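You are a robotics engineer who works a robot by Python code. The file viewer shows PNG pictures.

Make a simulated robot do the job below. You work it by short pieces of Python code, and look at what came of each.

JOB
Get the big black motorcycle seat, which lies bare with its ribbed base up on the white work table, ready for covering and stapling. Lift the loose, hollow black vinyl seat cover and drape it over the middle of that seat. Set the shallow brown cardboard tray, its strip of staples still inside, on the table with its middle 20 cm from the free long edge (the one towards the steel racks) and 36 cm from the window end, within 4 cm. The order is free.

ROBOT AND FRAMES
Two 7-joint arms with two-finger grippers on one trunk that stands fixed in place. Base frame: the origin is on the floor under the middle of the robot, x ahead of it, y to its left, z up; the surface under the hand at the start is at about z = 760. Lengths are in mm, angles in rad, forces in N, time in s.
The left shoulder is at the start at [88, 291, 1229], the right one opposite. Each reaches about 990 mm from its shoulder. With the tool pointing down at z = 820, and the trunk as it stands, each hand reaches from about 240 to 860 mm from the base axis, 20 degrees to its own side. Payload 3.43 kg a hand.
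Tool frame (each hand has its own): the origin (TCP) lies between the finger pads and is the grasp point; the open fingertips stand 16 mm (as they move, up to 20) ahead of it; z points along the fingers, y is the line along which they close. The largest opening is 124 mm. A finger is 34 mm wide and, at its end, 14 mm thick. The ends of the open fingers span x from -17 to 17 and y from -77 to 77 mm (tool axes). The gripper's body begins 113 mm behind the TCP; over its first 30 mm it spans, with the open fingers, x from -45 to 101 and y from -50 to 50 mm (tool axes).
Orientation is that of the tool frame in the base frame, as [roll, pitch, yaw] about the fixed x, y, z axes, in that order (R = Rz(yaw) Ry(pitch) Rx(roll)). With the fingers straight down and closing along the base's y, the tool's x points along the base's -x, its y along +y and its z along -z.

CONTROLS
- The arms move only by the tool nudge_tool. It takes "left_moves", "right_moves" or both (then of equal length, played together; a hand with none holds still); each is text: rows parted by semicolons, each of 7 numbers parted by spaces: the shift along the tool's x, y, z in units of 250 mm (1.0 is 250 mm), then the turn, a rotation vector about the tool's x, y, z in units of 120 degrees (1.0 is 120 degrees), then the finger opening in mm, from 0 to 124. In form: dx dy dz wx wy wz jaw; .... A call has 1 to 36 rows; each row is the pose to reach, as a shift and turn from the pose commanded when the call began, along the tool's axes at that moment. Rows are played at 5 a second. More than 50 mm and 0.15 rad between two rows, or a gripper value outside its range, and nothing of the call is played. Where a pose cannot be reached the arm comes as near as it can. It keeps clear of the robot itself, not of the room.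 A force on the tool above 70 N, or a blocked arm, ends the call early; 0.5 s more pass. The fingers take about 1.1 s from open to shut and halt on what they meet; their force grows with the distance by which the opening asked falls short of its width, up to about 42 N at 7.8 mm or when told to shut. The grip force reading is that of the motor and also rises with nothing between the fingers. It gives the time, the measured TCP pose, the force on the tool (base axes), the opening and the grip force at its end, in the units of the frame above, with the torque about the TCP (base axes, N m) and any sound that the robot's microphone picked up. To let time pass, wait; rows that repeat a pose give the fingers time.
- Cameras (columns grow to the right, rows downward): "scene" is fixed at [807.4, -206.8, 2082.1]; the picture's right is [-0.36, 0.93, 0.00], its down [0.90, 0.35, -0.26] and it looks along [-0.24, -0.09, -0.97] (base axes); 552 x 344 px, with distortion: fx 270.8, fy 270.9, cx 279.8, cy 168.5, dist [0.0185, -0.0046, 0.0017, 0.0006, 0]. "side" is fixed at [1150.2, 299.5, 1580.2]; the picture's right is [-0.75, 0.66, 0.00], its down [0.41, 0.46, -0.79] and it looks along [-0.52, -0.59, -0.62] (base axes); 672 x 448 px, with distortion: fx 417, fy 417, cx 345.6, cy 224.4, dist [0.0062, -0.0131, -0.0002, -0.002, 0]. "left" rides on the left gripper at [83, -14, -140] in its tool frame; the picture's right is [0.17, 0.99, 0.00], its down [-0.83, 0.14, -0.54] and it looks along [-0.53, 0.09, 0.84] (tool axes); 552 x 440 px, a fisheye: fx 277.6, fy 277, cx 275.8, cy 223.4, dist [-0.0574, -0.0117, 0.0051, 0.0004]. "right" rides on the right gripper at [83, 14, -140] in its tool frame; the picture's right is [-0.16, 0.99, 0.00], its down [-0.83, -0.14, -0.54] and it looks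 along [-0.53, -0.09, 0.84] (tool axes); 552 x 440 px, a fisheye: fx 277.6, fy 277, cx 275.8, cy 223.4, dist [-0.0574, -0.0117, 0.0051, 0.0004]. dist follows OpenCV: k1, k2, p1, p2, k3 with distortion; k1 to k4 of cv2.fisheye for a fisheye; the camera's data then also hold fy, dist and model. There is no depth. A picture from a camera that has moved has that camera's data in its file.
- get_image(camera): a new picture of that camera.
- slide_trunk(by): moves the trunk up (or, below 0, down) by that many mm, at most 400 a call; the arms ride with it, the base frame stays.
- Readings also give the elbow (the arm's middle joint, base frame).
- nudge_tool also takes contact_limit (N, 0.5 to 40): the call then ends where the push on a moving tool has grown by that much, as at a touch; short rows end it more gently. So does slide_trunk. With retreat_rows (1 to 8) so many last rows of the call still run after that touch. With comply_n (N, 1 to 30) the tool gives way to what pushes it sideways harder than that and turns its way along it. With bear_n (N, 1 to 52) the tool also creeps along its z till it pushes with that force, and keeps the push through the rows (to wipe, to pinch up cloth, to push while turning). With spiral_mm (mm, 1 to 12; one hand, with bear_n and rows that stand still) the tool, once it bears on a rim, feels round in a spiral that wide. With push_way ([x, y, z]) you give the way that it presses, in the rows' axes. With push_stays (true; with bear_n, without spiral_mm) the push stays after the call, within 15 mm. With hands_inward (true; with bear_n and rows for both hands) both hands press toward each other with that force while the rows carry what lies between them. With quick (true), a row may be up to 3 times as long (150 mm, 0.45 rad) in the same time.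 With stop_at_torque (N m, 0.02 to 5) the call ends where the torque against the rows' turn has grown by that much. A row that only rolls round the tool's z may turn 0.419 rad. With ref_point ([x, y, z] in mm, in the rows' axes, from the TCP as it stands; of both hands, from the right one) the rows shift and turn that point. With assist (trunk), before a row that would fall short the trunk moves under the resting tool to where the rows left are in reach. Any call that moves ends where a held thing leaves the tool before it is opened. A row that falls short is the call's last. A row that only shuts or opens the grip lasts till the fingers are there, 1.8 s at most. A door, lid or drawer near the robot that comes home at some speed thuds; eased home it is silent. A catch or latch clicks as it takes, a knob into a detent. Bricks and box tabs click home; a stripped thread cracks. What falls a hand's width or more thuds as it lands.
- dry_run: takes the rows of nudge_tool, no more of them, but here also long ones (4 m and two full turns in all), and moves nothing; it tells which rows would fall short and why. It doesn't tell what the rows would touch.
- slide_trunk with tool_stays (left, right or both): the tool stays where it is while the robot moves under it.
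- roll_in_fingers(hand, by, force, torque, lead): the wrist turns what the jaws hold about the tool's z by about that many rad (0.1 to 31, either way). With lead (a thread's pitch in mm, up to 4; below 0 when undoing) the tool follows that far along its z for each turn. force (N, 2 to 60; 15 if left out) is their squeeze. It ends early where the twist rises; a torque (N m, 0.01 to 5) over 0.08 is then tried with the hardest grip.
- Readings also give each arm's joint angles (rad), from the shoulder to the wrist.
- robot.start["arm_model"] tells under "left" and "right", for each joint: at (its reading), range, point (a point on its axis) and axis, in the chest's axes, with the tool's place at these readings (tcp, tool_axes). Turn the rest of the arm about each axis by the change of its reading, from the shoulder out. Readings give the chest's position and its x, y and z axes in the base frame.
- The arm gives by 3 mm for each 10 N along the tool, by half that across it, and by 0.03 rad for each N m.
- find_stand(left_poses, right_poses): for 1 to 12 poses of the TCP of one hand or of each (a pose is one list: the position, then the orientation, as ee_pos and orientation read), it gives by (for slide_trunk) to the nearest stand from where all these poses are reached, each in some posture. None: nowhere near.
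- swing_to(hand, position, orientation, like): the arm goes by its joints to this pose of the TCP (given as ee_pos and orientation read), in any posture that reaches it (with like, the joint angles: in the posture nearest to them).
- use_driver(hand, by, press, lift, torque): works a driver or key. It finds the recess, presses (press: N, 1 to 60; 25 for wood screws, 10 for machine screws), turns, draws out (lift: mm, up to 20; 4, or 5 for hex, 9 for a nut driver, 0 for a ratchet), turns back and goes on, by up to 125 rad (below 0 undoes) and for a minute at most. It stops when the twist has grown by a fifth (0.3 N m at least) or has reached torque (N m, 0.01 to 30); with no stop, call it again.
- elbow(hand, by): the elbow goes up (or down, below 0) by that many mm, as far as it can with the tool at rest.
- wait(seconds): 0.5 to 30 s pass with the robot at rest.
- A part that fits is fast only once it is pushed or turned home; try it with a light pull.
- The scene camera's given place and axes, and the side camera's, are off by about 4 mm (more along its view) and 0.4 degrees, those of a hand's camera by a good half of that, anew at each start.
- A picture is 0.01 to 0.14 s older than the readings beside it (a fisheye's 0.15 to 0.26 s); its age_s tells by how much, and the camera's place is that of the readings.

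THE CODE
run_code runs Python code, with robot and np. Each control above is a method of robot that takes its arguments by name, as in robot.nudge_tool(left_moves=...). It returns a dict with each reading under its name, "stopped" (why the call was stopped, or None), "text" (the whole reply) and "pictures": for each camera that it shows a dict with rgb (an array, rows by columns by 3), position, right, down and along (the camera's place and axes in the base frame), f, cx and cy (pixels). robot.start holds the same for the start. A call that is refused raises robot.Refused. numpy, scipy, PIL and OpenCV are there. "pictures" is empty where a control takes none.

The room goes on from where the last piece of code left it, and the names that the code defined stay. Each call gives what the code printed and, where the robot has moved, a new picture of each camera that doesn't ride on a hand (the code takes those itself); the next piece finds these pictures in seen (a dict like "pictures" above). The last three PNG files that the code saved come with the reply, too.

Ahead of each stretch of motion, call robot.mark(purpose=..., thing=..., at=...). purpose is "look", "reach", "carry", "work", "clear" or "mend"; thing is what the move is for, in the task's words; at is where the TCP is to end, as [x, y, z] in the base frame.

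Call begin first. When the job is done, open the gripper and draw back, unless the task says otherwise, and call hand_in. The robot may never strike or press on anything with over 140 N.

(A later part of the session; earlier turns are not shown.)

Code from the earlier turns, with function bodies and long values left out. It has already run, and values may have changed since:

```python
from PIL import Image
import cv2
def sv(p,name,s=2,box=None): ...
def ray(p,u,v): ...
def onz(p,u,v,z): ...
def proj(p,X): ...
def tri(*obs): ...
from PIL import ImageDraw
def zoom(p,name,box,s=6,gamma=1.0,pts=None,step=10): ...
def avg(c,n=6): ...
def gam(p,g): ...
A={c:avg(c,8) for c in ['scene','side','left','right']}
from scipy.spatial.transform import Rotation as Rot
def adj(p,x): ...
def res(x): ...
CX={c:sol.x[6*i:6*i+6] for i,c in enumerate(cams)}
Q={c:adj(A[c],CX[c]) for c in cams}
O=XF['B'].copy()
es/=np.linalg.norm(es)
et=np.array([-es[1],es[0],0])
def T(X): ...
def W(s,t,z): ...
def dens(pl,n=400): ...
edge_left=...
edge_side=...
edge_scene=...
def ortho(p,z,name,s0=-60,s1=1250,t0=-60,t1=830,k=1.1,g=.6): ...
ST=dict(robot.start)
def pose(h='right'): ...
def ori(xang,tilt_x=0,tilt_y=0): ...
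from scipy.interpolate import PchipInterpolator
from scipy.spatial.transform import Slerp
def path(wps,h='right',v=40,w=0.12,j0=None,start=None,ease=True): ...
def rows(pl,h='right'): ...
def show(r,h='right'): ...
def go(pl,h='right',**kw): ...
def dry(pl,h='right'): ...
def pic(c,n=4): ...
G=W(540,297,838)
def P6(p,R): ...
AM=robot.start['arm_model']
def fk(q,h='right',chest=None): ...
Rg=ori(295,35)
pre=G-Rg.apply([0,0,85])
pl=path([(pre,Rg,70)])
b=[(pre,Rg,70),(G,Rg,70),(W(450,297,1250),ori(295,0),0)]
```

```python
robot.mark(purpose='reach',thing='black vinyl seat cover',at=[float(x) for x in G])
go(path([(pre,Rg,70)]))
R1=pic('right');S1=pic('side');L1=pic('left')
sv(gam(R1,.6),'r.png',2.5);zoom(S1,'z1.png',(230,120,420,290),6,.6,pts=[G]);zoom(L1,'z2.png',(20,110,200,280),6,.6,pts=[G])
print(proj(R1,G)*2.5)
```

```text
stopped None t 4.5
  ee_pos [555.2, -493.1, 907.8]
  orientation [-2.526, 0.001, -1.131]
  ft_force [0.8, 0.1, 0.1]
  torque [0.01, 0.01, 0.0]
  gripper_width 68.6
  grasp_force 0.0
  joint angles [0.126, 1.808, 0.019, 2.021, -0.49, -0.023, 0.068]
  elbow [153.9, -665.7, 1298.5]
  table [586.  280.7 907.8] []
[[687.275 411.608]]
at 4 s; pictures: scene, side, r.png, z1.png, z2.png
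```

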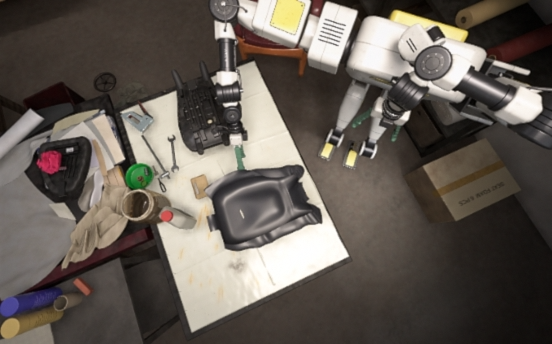

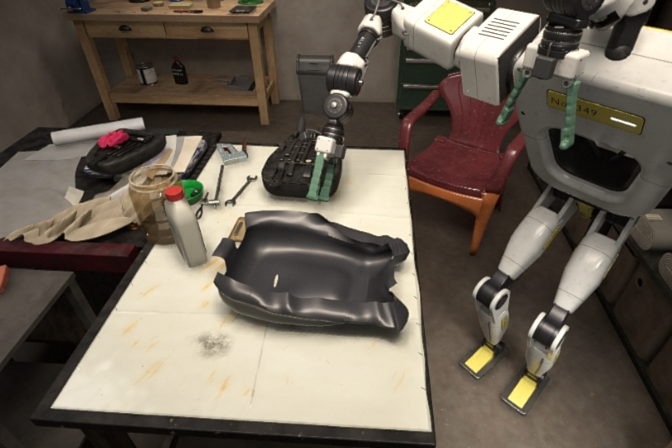

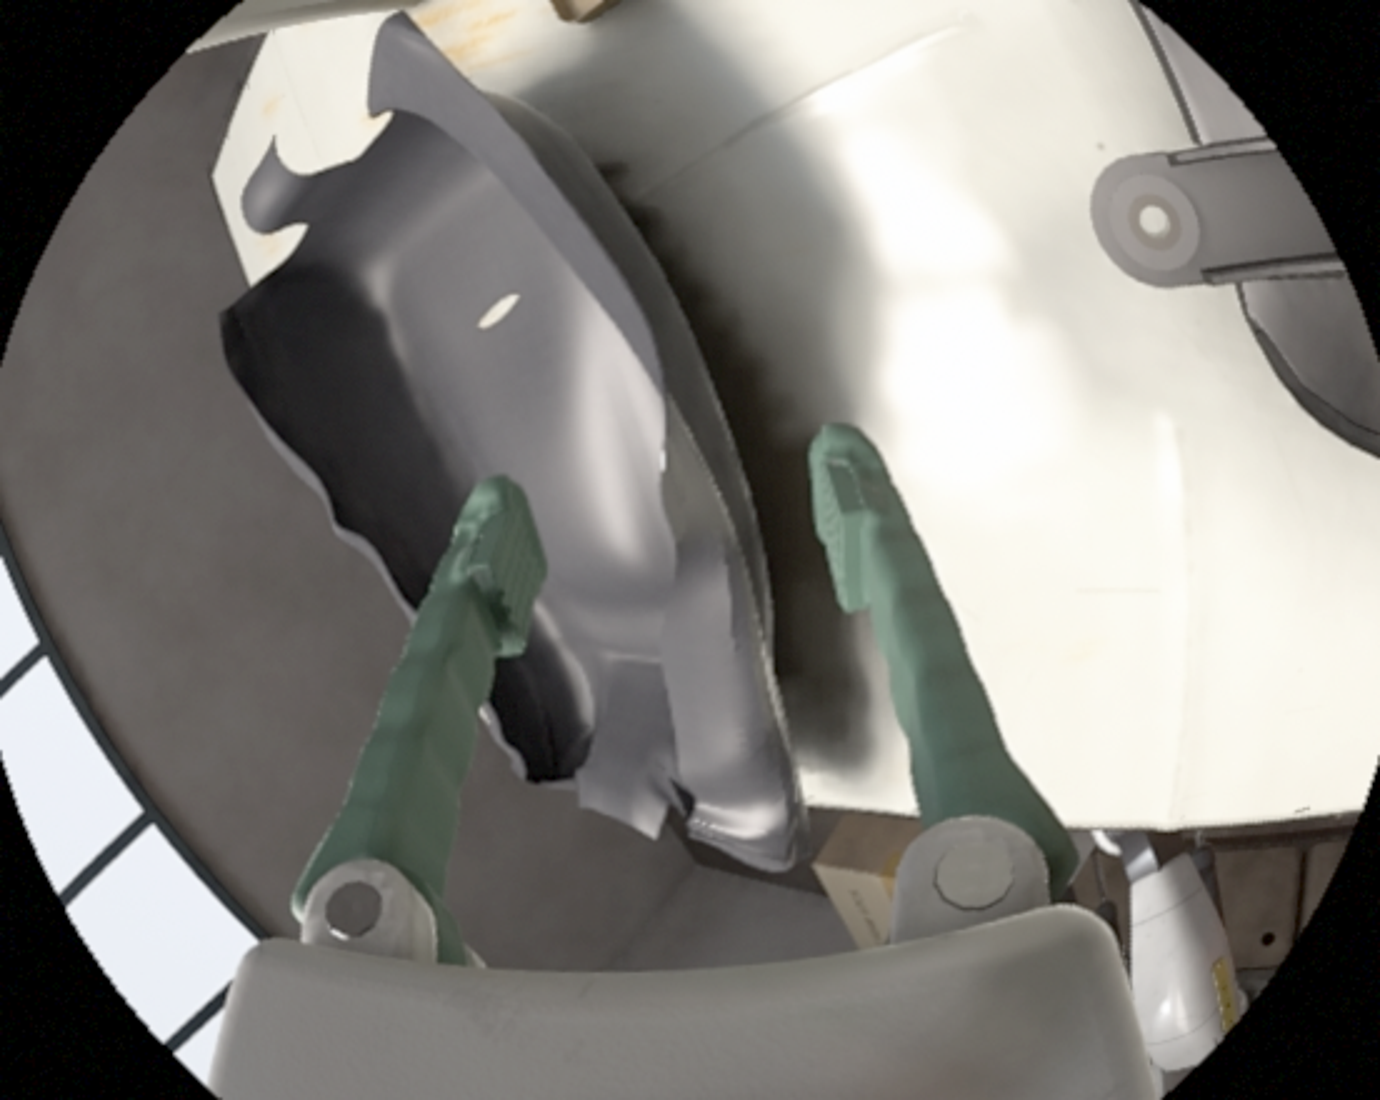

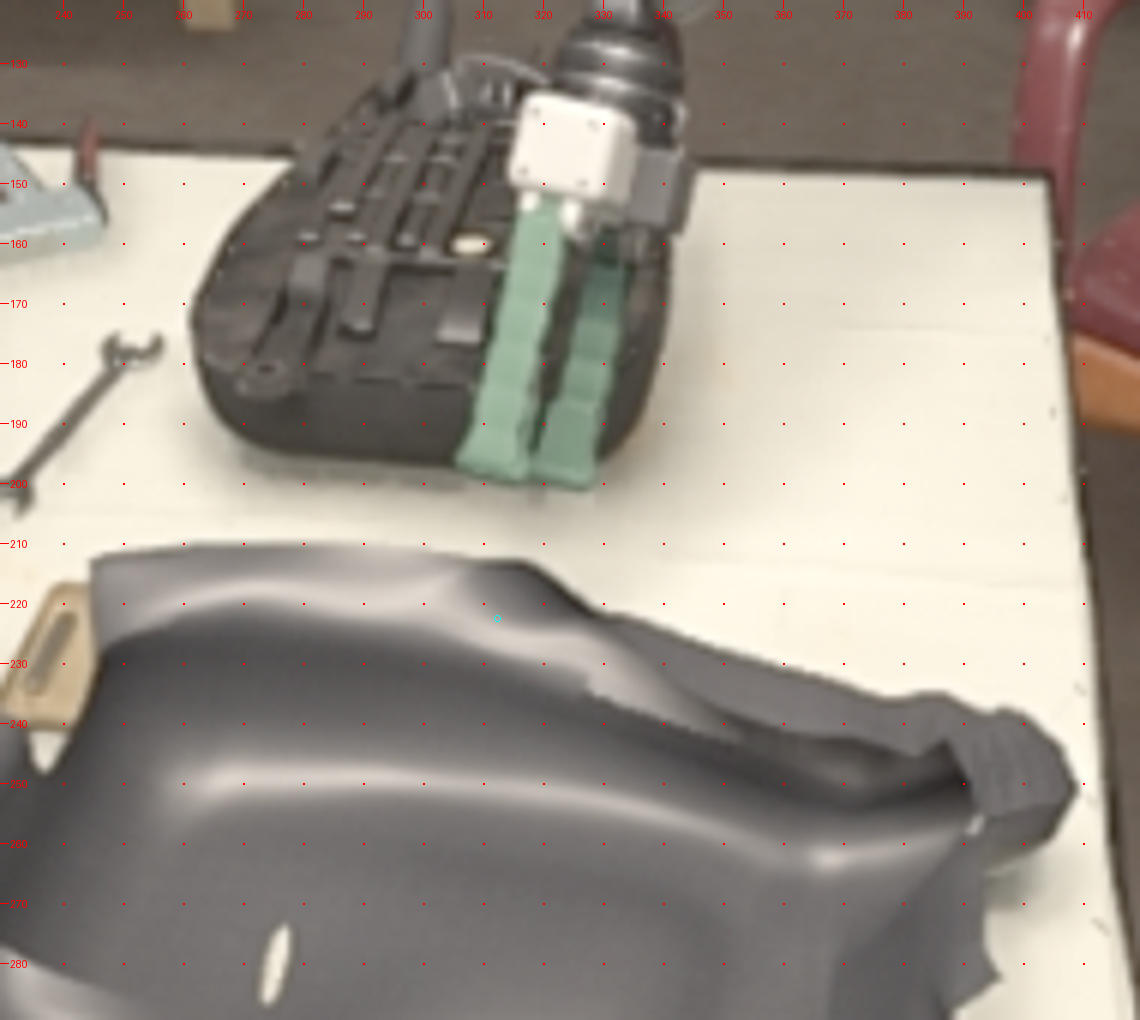

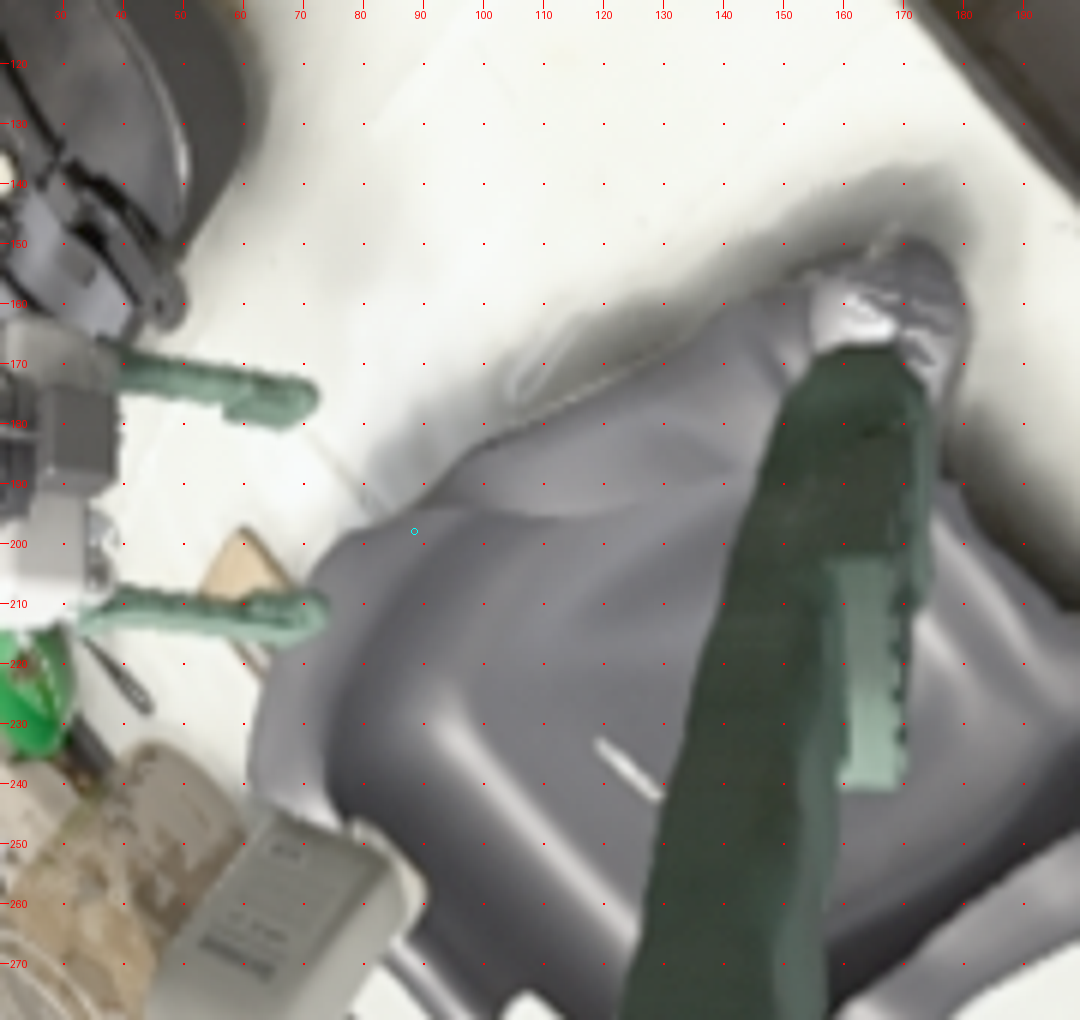

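```python
G2=G+Rg.apply([0,0,6])
pl=path([(G2,Rg,60)],v=28)+[(G2,Rg,0)]
go(pl)
R2=pic('right');S2=pic('side');L2=pic('left')
sv(gam(R2,.6),'r.png',2);zoom(S2,'z1.png',(190,150,430,350),5,.6);zoom(L2,'z2.png',(20,110,260,310),5,.6)
```

```text
stopped None t 6.7
  ee_pos [602.4, -471.5, 833.6]
  orientation [-2.533, 0.002, -1.139]
  ft_force [-0.5, 0.6, 0.1]
  torque [0.01, -0.04, 0.02]
  gripper_width 1.3
  grasp_force 41.9
  joint angles [-0.459, 2.026, 0.297, 1.859, -0.178, -0.068, 0.157]
  elbow [256.2, -633.0, 1296.1]
  table [537.4 298.8 833.6] []
at 9 s; pictures: scene, side, r.png, z1.png, z2.png
```

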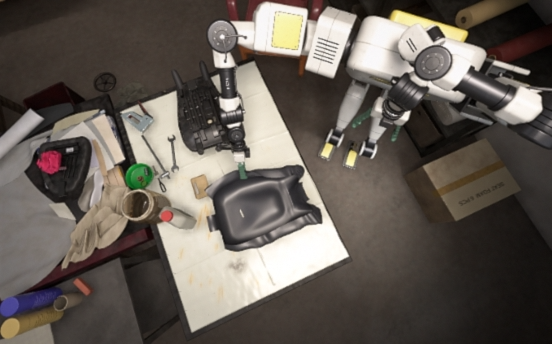

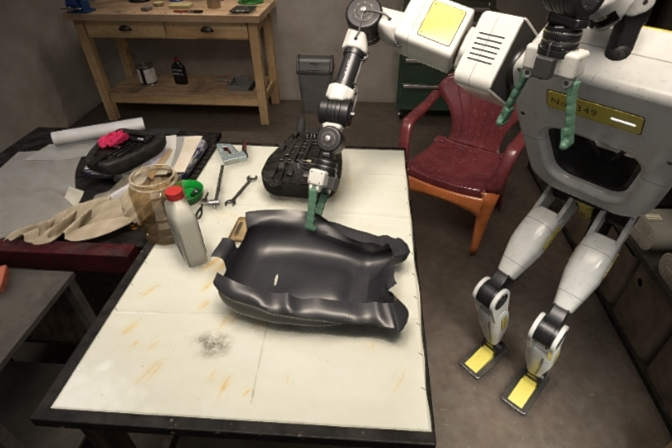

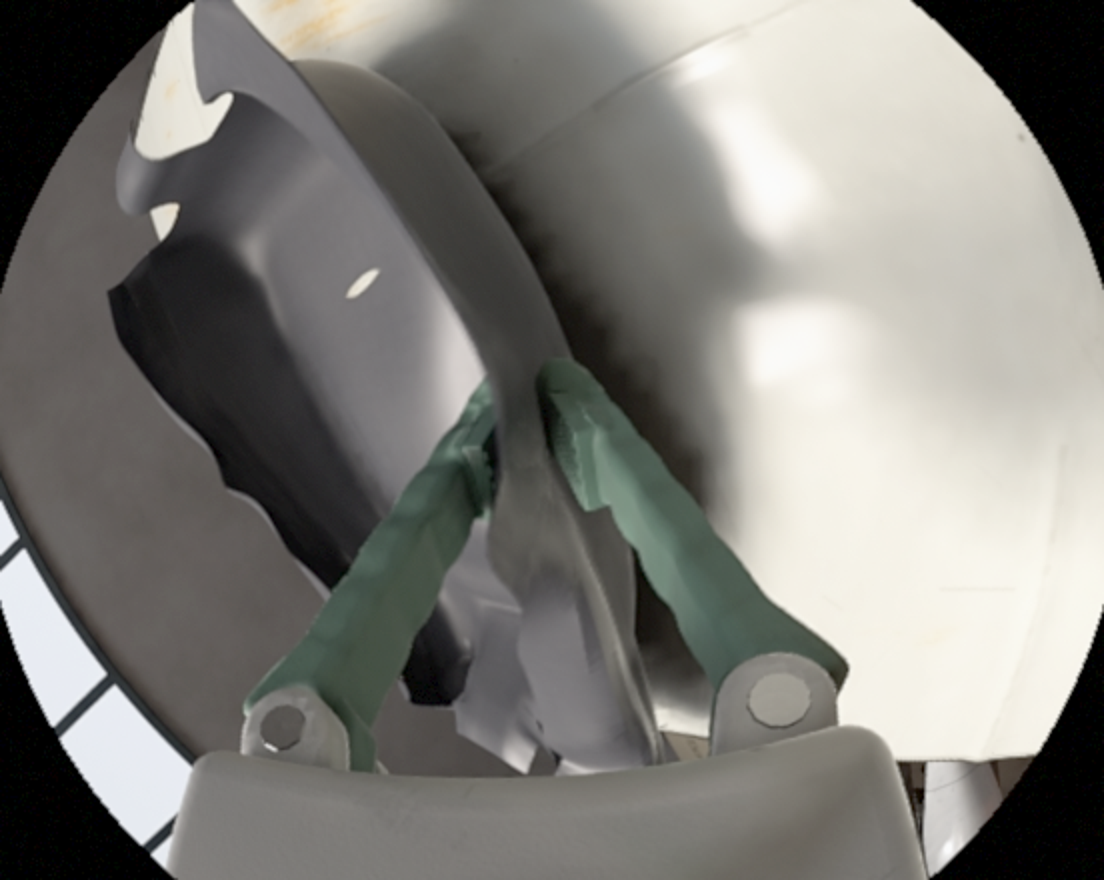

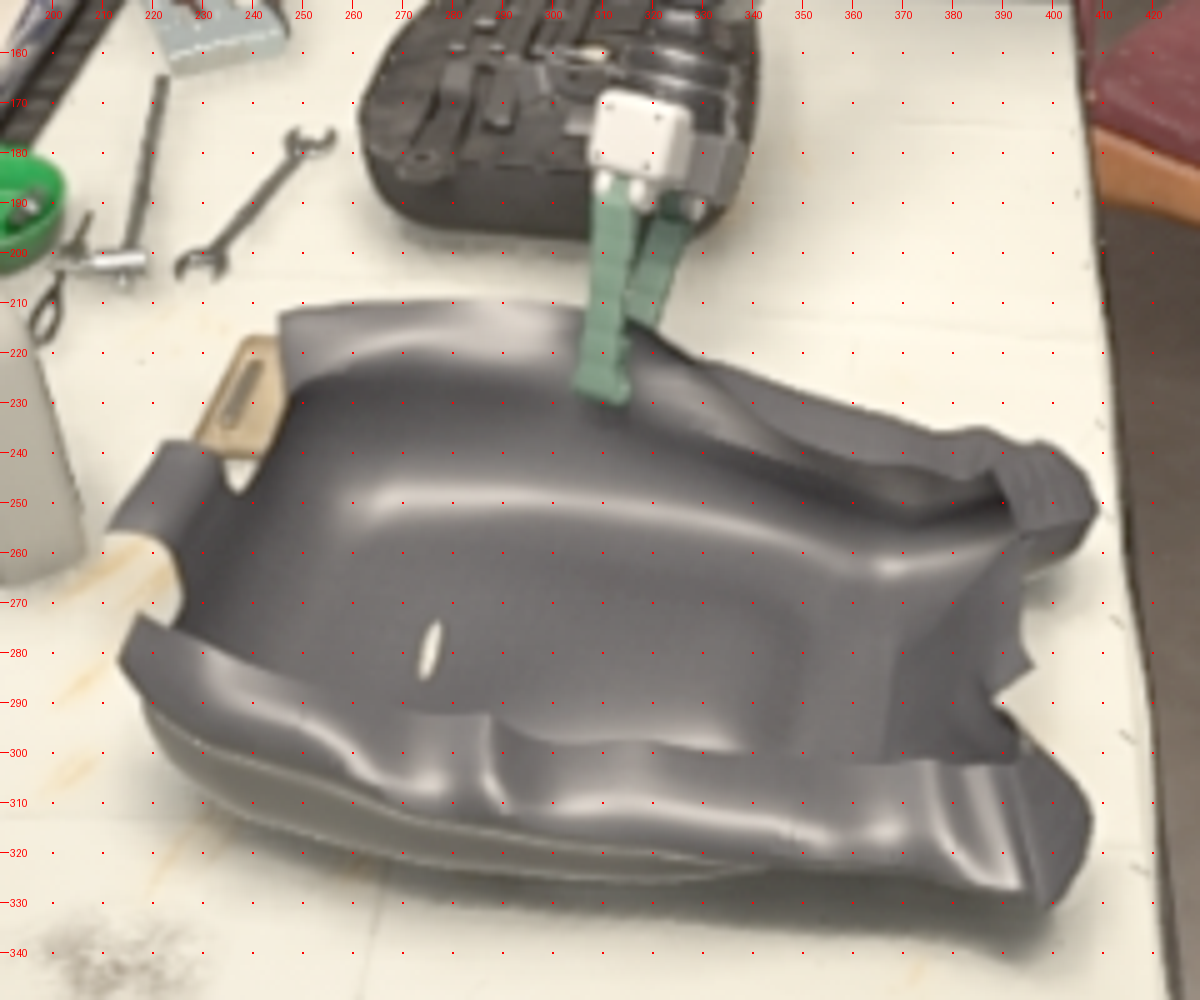

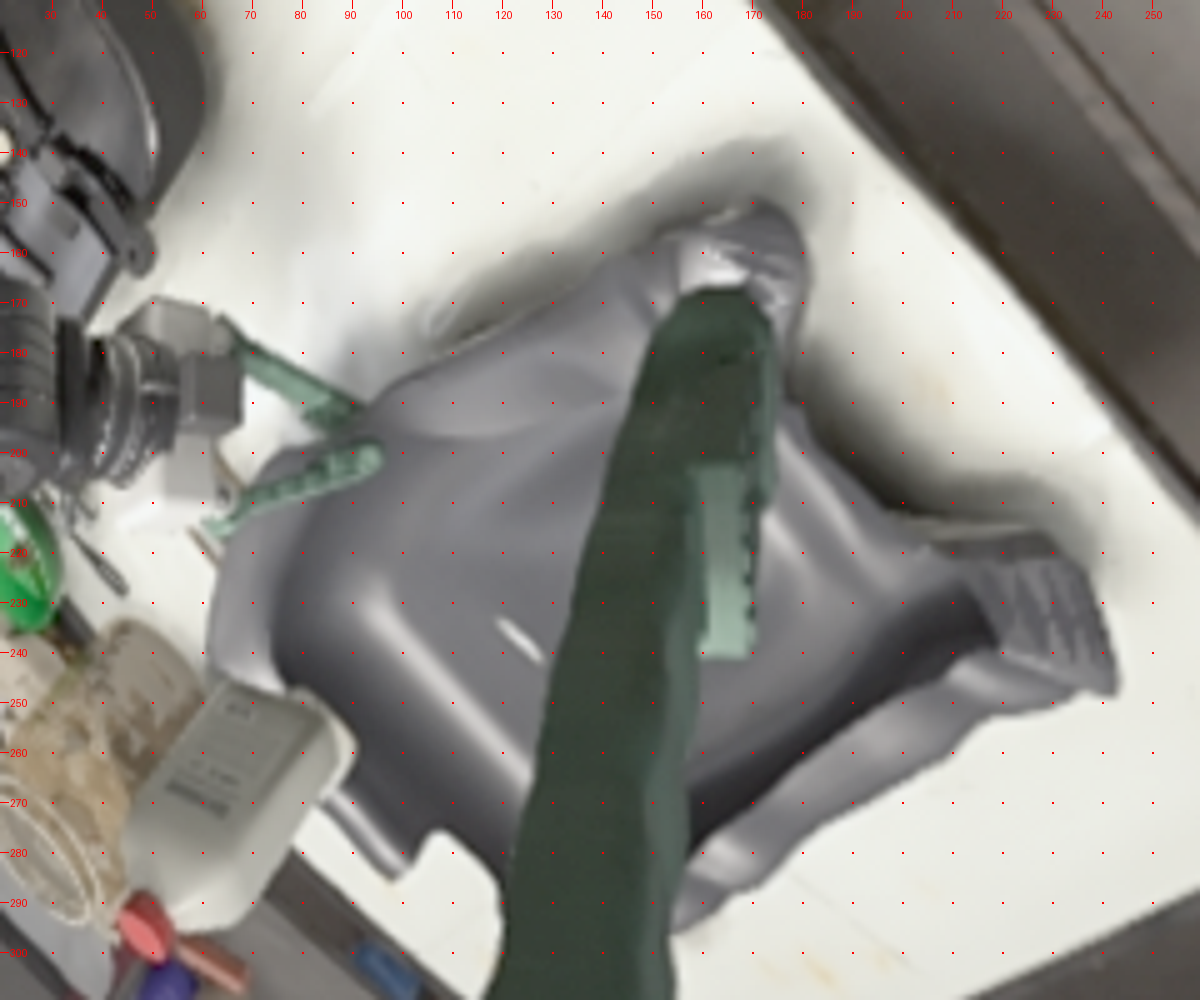

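```python
up=W(470,300,1130);Ru=ori(300,30)
robot.mark(purpose='carry',thing='black vinyl seat cover',at=[float(x) for x in up])
pl=path([(W(530,299,920),Rg,0),(up,Ru,0)],v=30,j0=0)
dry(pl)
go(pl)
R3=pic('right');S3=pic('side');L3=pic('left');C3=pic('scene')
sv(gam(C3,.6),'r.png',5,(130,50,370,270));zoom(S3,'z1.png',(160,40,460,350),4,.6,step=20);sv(gam(L3,.6),'l.png',2)
```

```text
every row is in reach
stopped None t 11.8
  ee_pos [651.9, -422.8, 1129.4]
  orientation [-2.619, -0.002, -1.044]
  ft_force [-0.1, -0.7, -1.7]
  torque [-0.03, -0.02, -0.03]
  gripper_width 1.5
  grasp_force 42.4
  joint angles [0.096, 2.299, 0.407, 1.778, -0.667, 0.454, 0.394]
  elbow [231.8, -570.6, 1451.2]
  table [ 468.   299.4 1129.4] []
at 14 s; pictures: scene, side, r.png, z1.png, l.png
```

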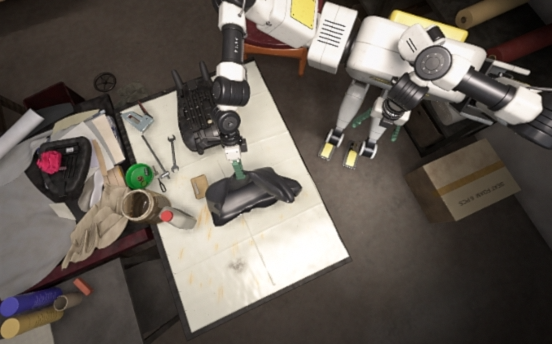

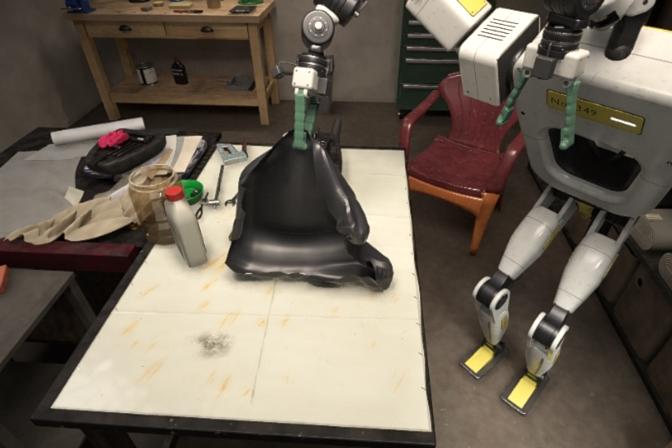

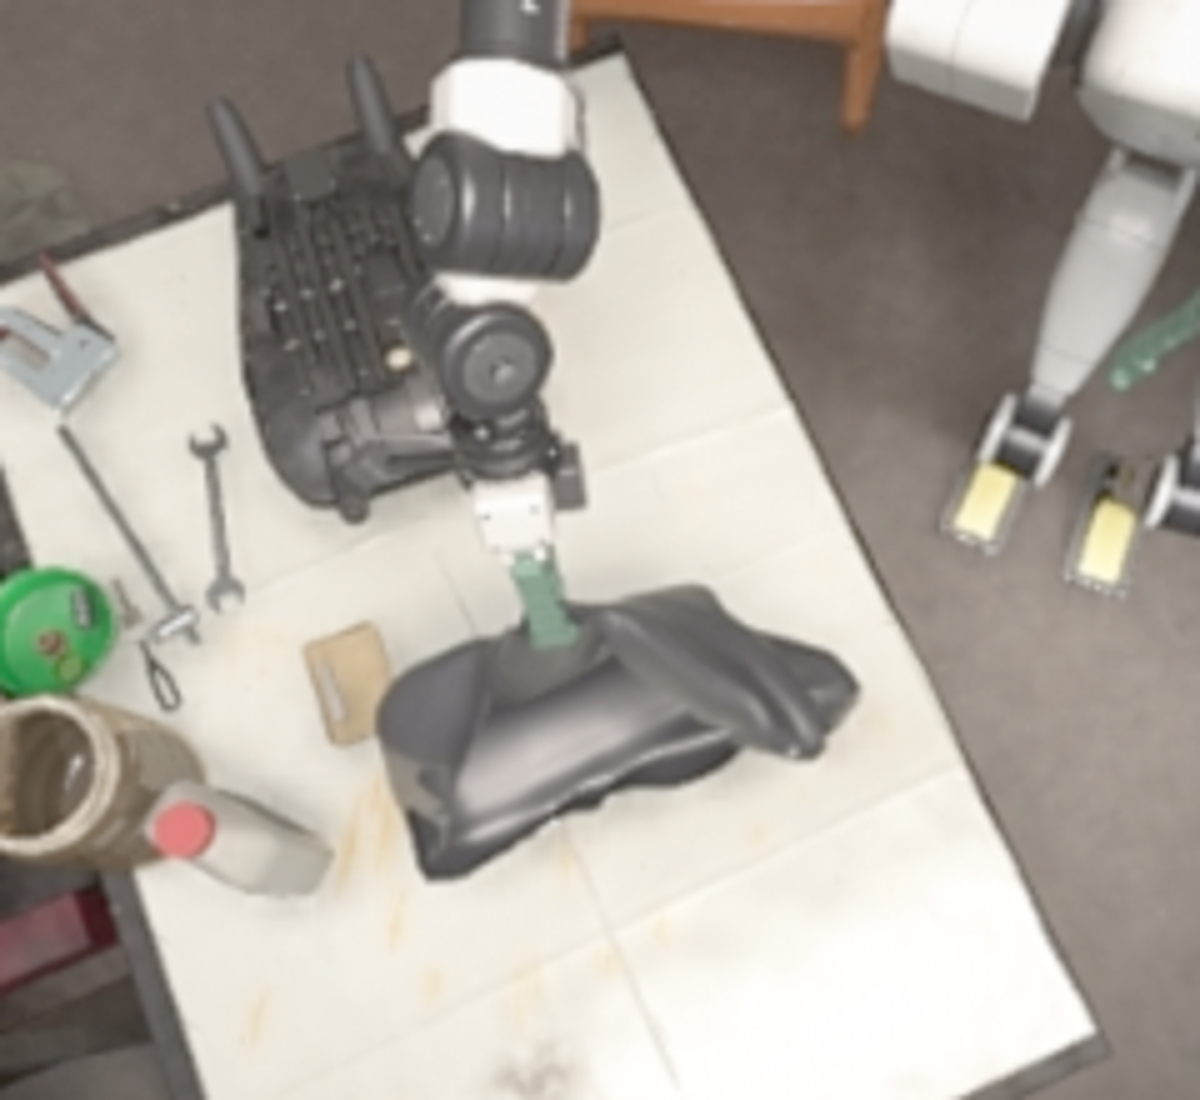

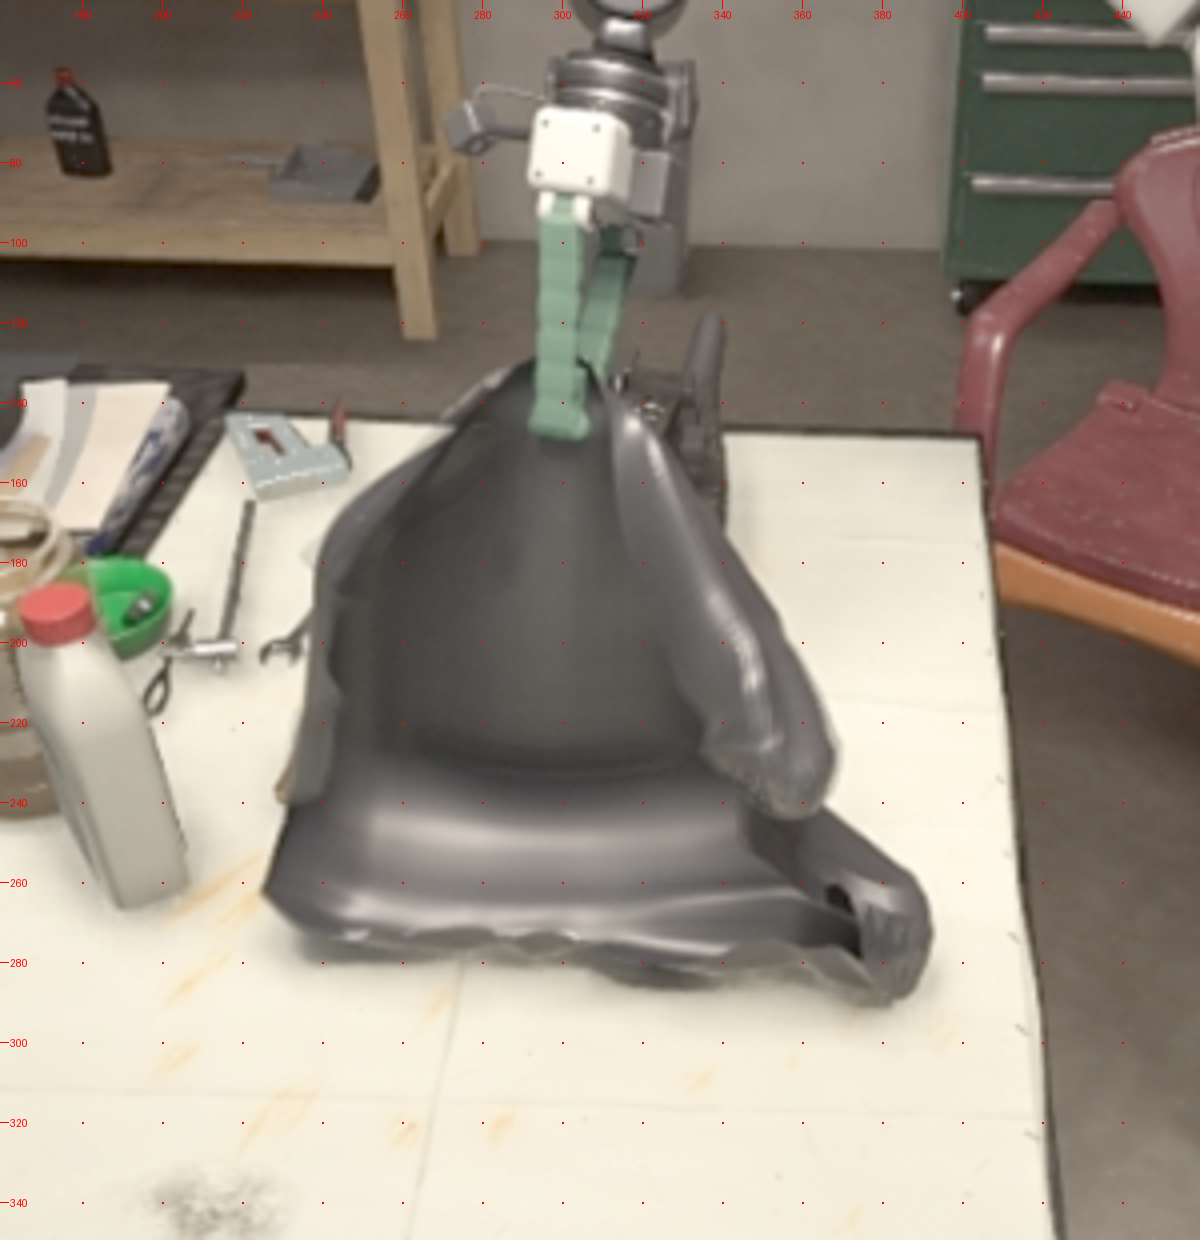

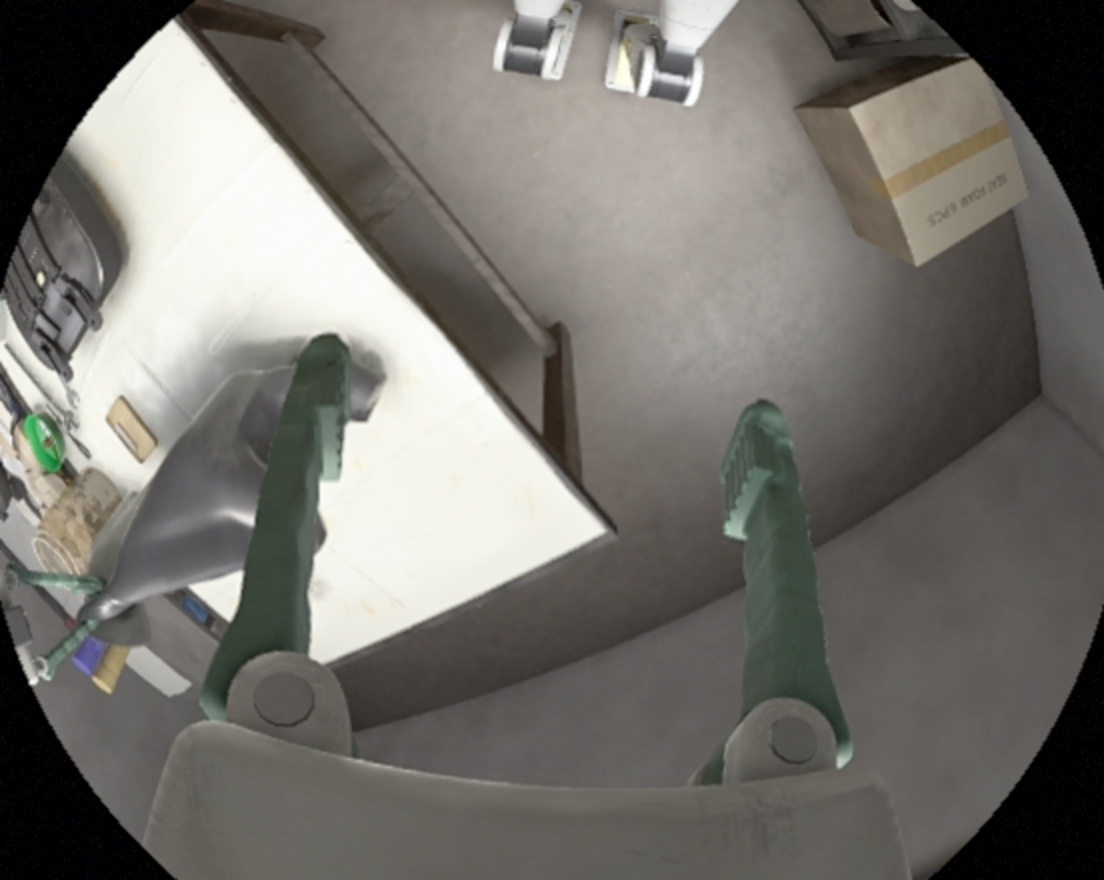

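```python
print(tri((C3,130+430/5,50+878/5),(S3,225,262)));print(T(tri((C3,130+430/5,50+878/5),(S3,225,262))[0]),T(tri((C3,130+857/5,50+690/5),(S3,390,284),(L3,188,207))[0]),T(tri((C3,130+812/5,50+752/5),(S3,360,240))[0]))
print(ST['chest position'],ST['trunk travel left (down, up)'])
for xa,tl,ty in [(300,30,0),(300,40,0),(300,35,15),(290,45,10)]:
    wp=[(W(540,305,1280),ori(xa,tl,0),0),(W(750,340,1330),ori(xa,tl,ty/2),0),(W(1060,370,1320),ori(xa,tl,ty),0)]
    print(xa,tl,ty,ori(xa,tl,ty).apply([0,0,1]));dry(path(wp,v=35,j0=0))
    dry(wp+[(W(1030,370,1230),ori(305,20,ty),0),(W(900,375,1120),ori(305,-5,ty),0),(W(770,380,990),ori(305,-25,ty),0),(W(715,385,890),ori(305,-35,ty),0)])
```

```text
(array([ 864.5, -497.4,  831.2]), [1.2, 1.2])
[370.4 502.5 831.2] [352.2  81.3 820.6] [319.4 153.2 968.3]
[72.7, -0.7, 1238.6] [-385.0, 206.0]
300 30 0 [ 0.433  0.25  -0.866]
every row is in reach
right hand would fall short: row 7 (row 7: joint 2, 5 at its end (1 is at the shoulder); short by 20.0 mm and 0.035 rad; another posture of the arm reaches the last pose; with assist the robot looks for a place from which the rows are in reach)
300 40 0 [ 0.557  0.321 -0.766]
every row is in reach
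right hand would fall short: row 7 (row 7: joint 2, 5 at its end (1 is at the shoulder); short by 23.0 mm and 0.035 rad; another posture of the arm reaches the last pose; with assist the robot looks for a place from which the rows are in reach)
300 35 15 [ 0.609  0.053 -0.791]
every row is in reach
every row is in reach
290 45 10 [ 0.714  0.075 -0.696]
every row is in reach
every row is in reach
at 16 s; pictures: scene, side
```

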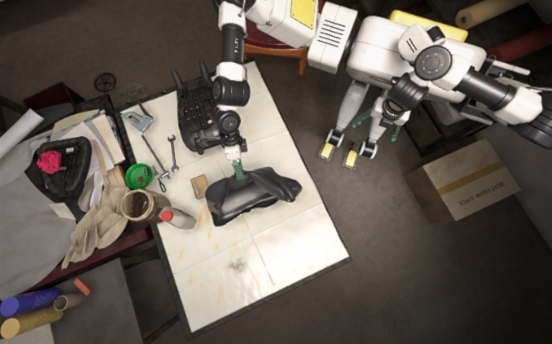

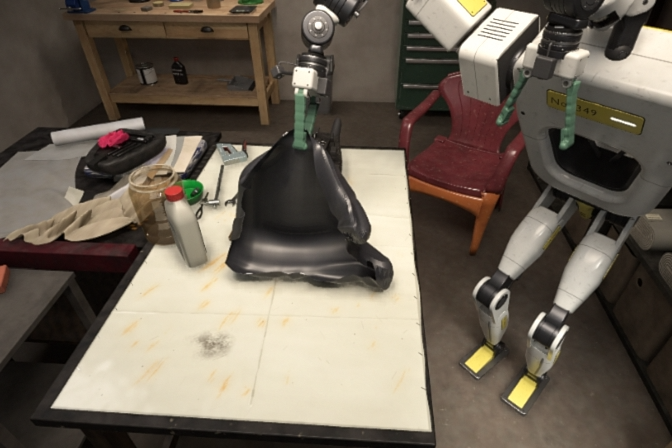

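```python
robot.mark(purpose='carry',thing='black vinyl seat cover',at=[float(x) for x in W(1060,370,1320)])
wp=[(W(510,303,1270),ori(300,30,0),0),(W(720,335,1340),ori(300,30,2),0),(W(1060,370,1320),ori(302,30,5),0)]
go(path(wp,v=30,j0=0))
def look(n=3):
    global Rr,Sd,Lf,Sc
    Rr=pic('right',n);Sd=pic('side',n);Lf=pic('left',n);Sc=pic('scene',n)
look()
zoom(Sc,'r.png',(100,0,300,190),6,.6,step=20);zoom(Sd,'z1.png',(200,0,420,220),5,.6,step=20);sv(gam(Rr,.6),'l.png',2)
```

```text
stopped None t 21.8
  ee_pos [278.5, -893.2, 1321.7]
  orientation [-2.616, -0.079, -1.06]
  ft_force [-0.6, 0.5, -0.8]
  torque [-0.04, 0.0, 0.01]
  gripper_width 1.5
  grasp_force 42.0
  joint angles [0.532, 2.265, -0.993, 0.56, -0.522, 1.808, -0.651]
  elbow [110.8, -605.0, 1452.2]
  table [1064.6  367.8 1321.7] []
at 24 s; pictures: scene, side, r.png, z1.png, l.png
```

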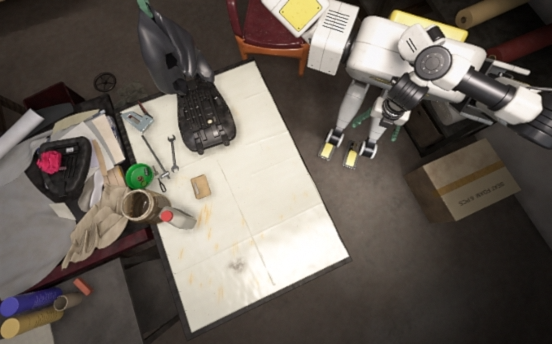

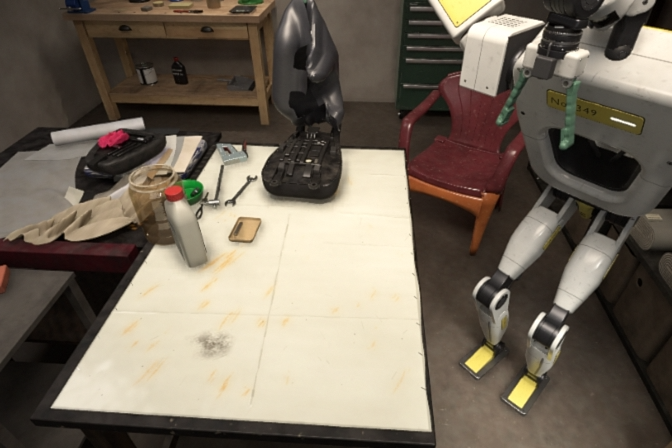

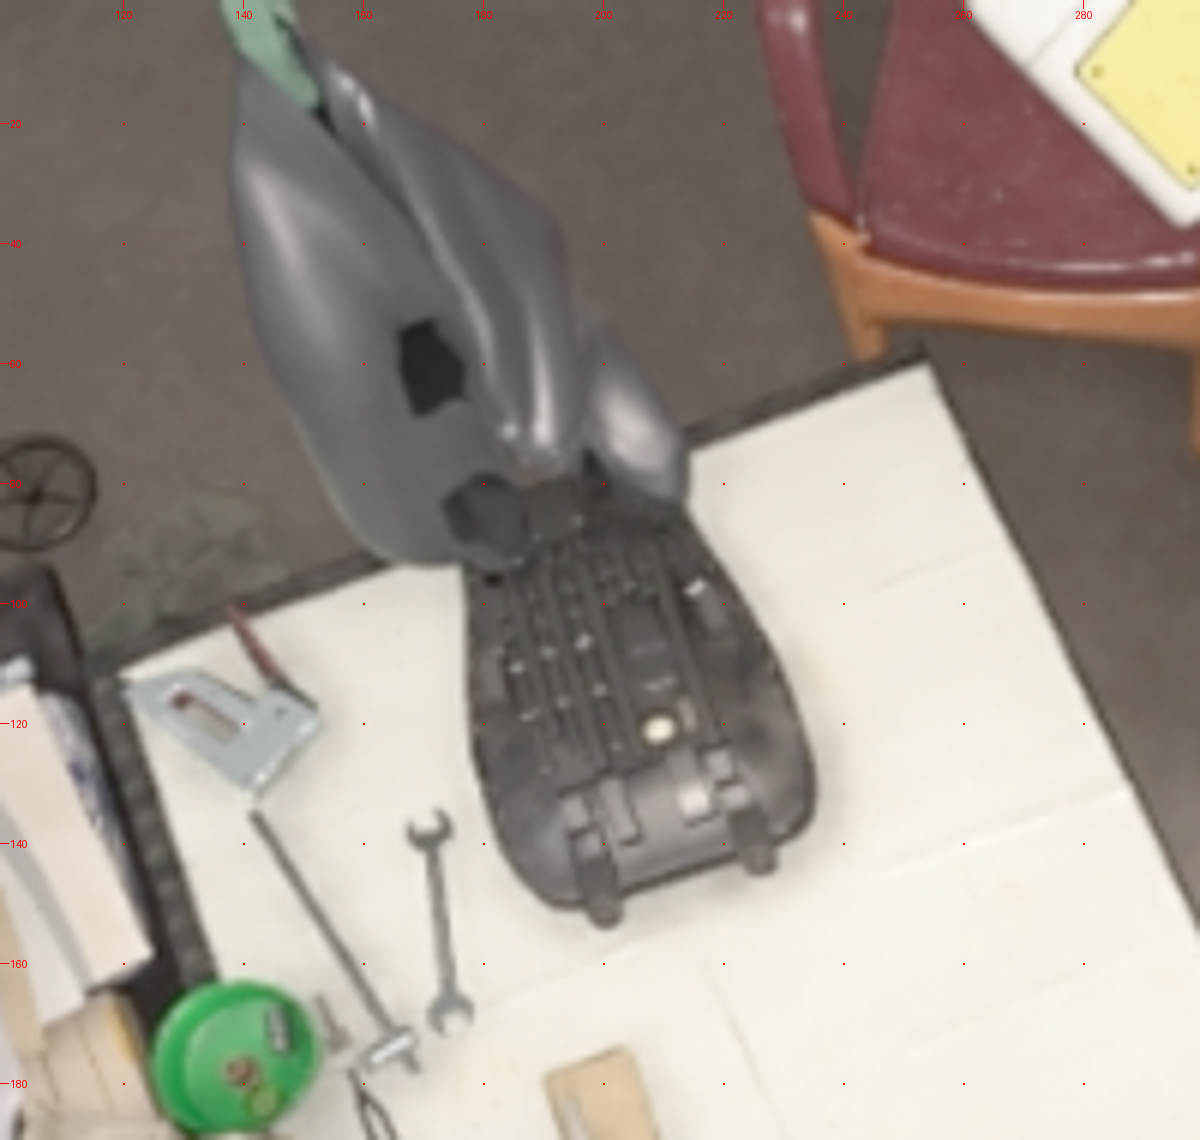

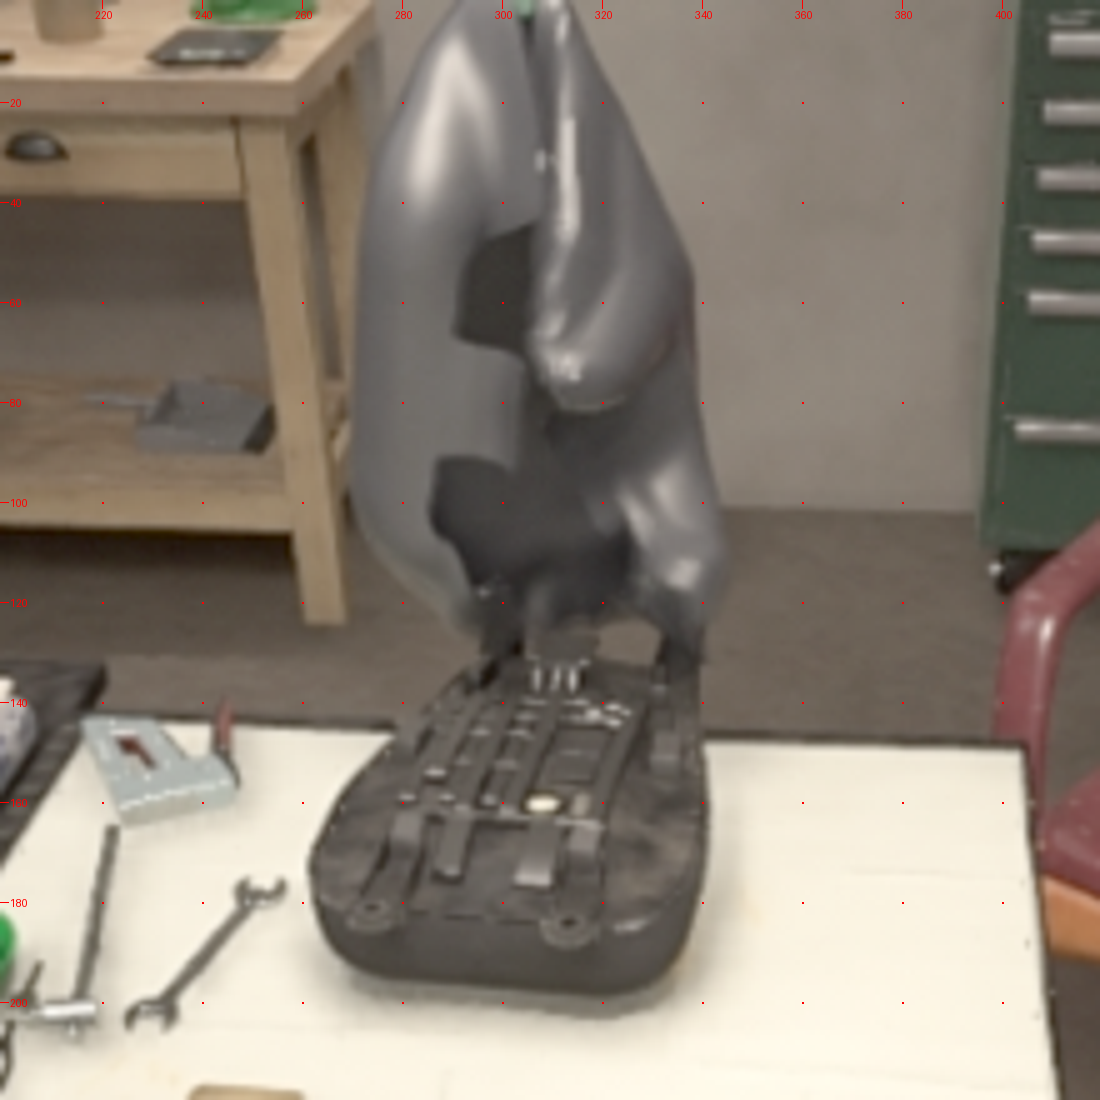

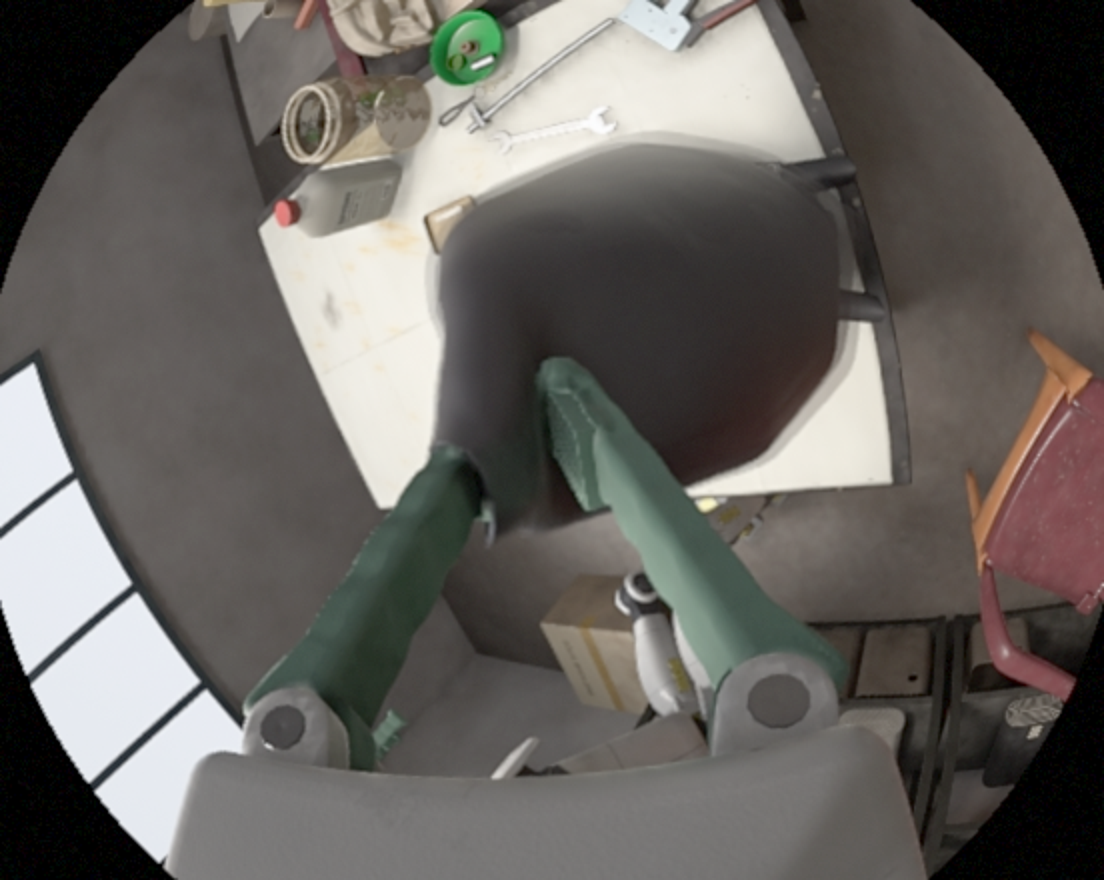

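```python
import time
time.sleep(1.5)
look(1)
zoom(Sc,'r.png',(120,0,250,130),8,.5,step=10);zoom(Sd,'z1.png',(245,0,375,160),7,.5,step=10);sv(gam(Lf,.6),'l.png',2)
```

```text
at 24 s; pictures: r.png, z1.png, l.png
```

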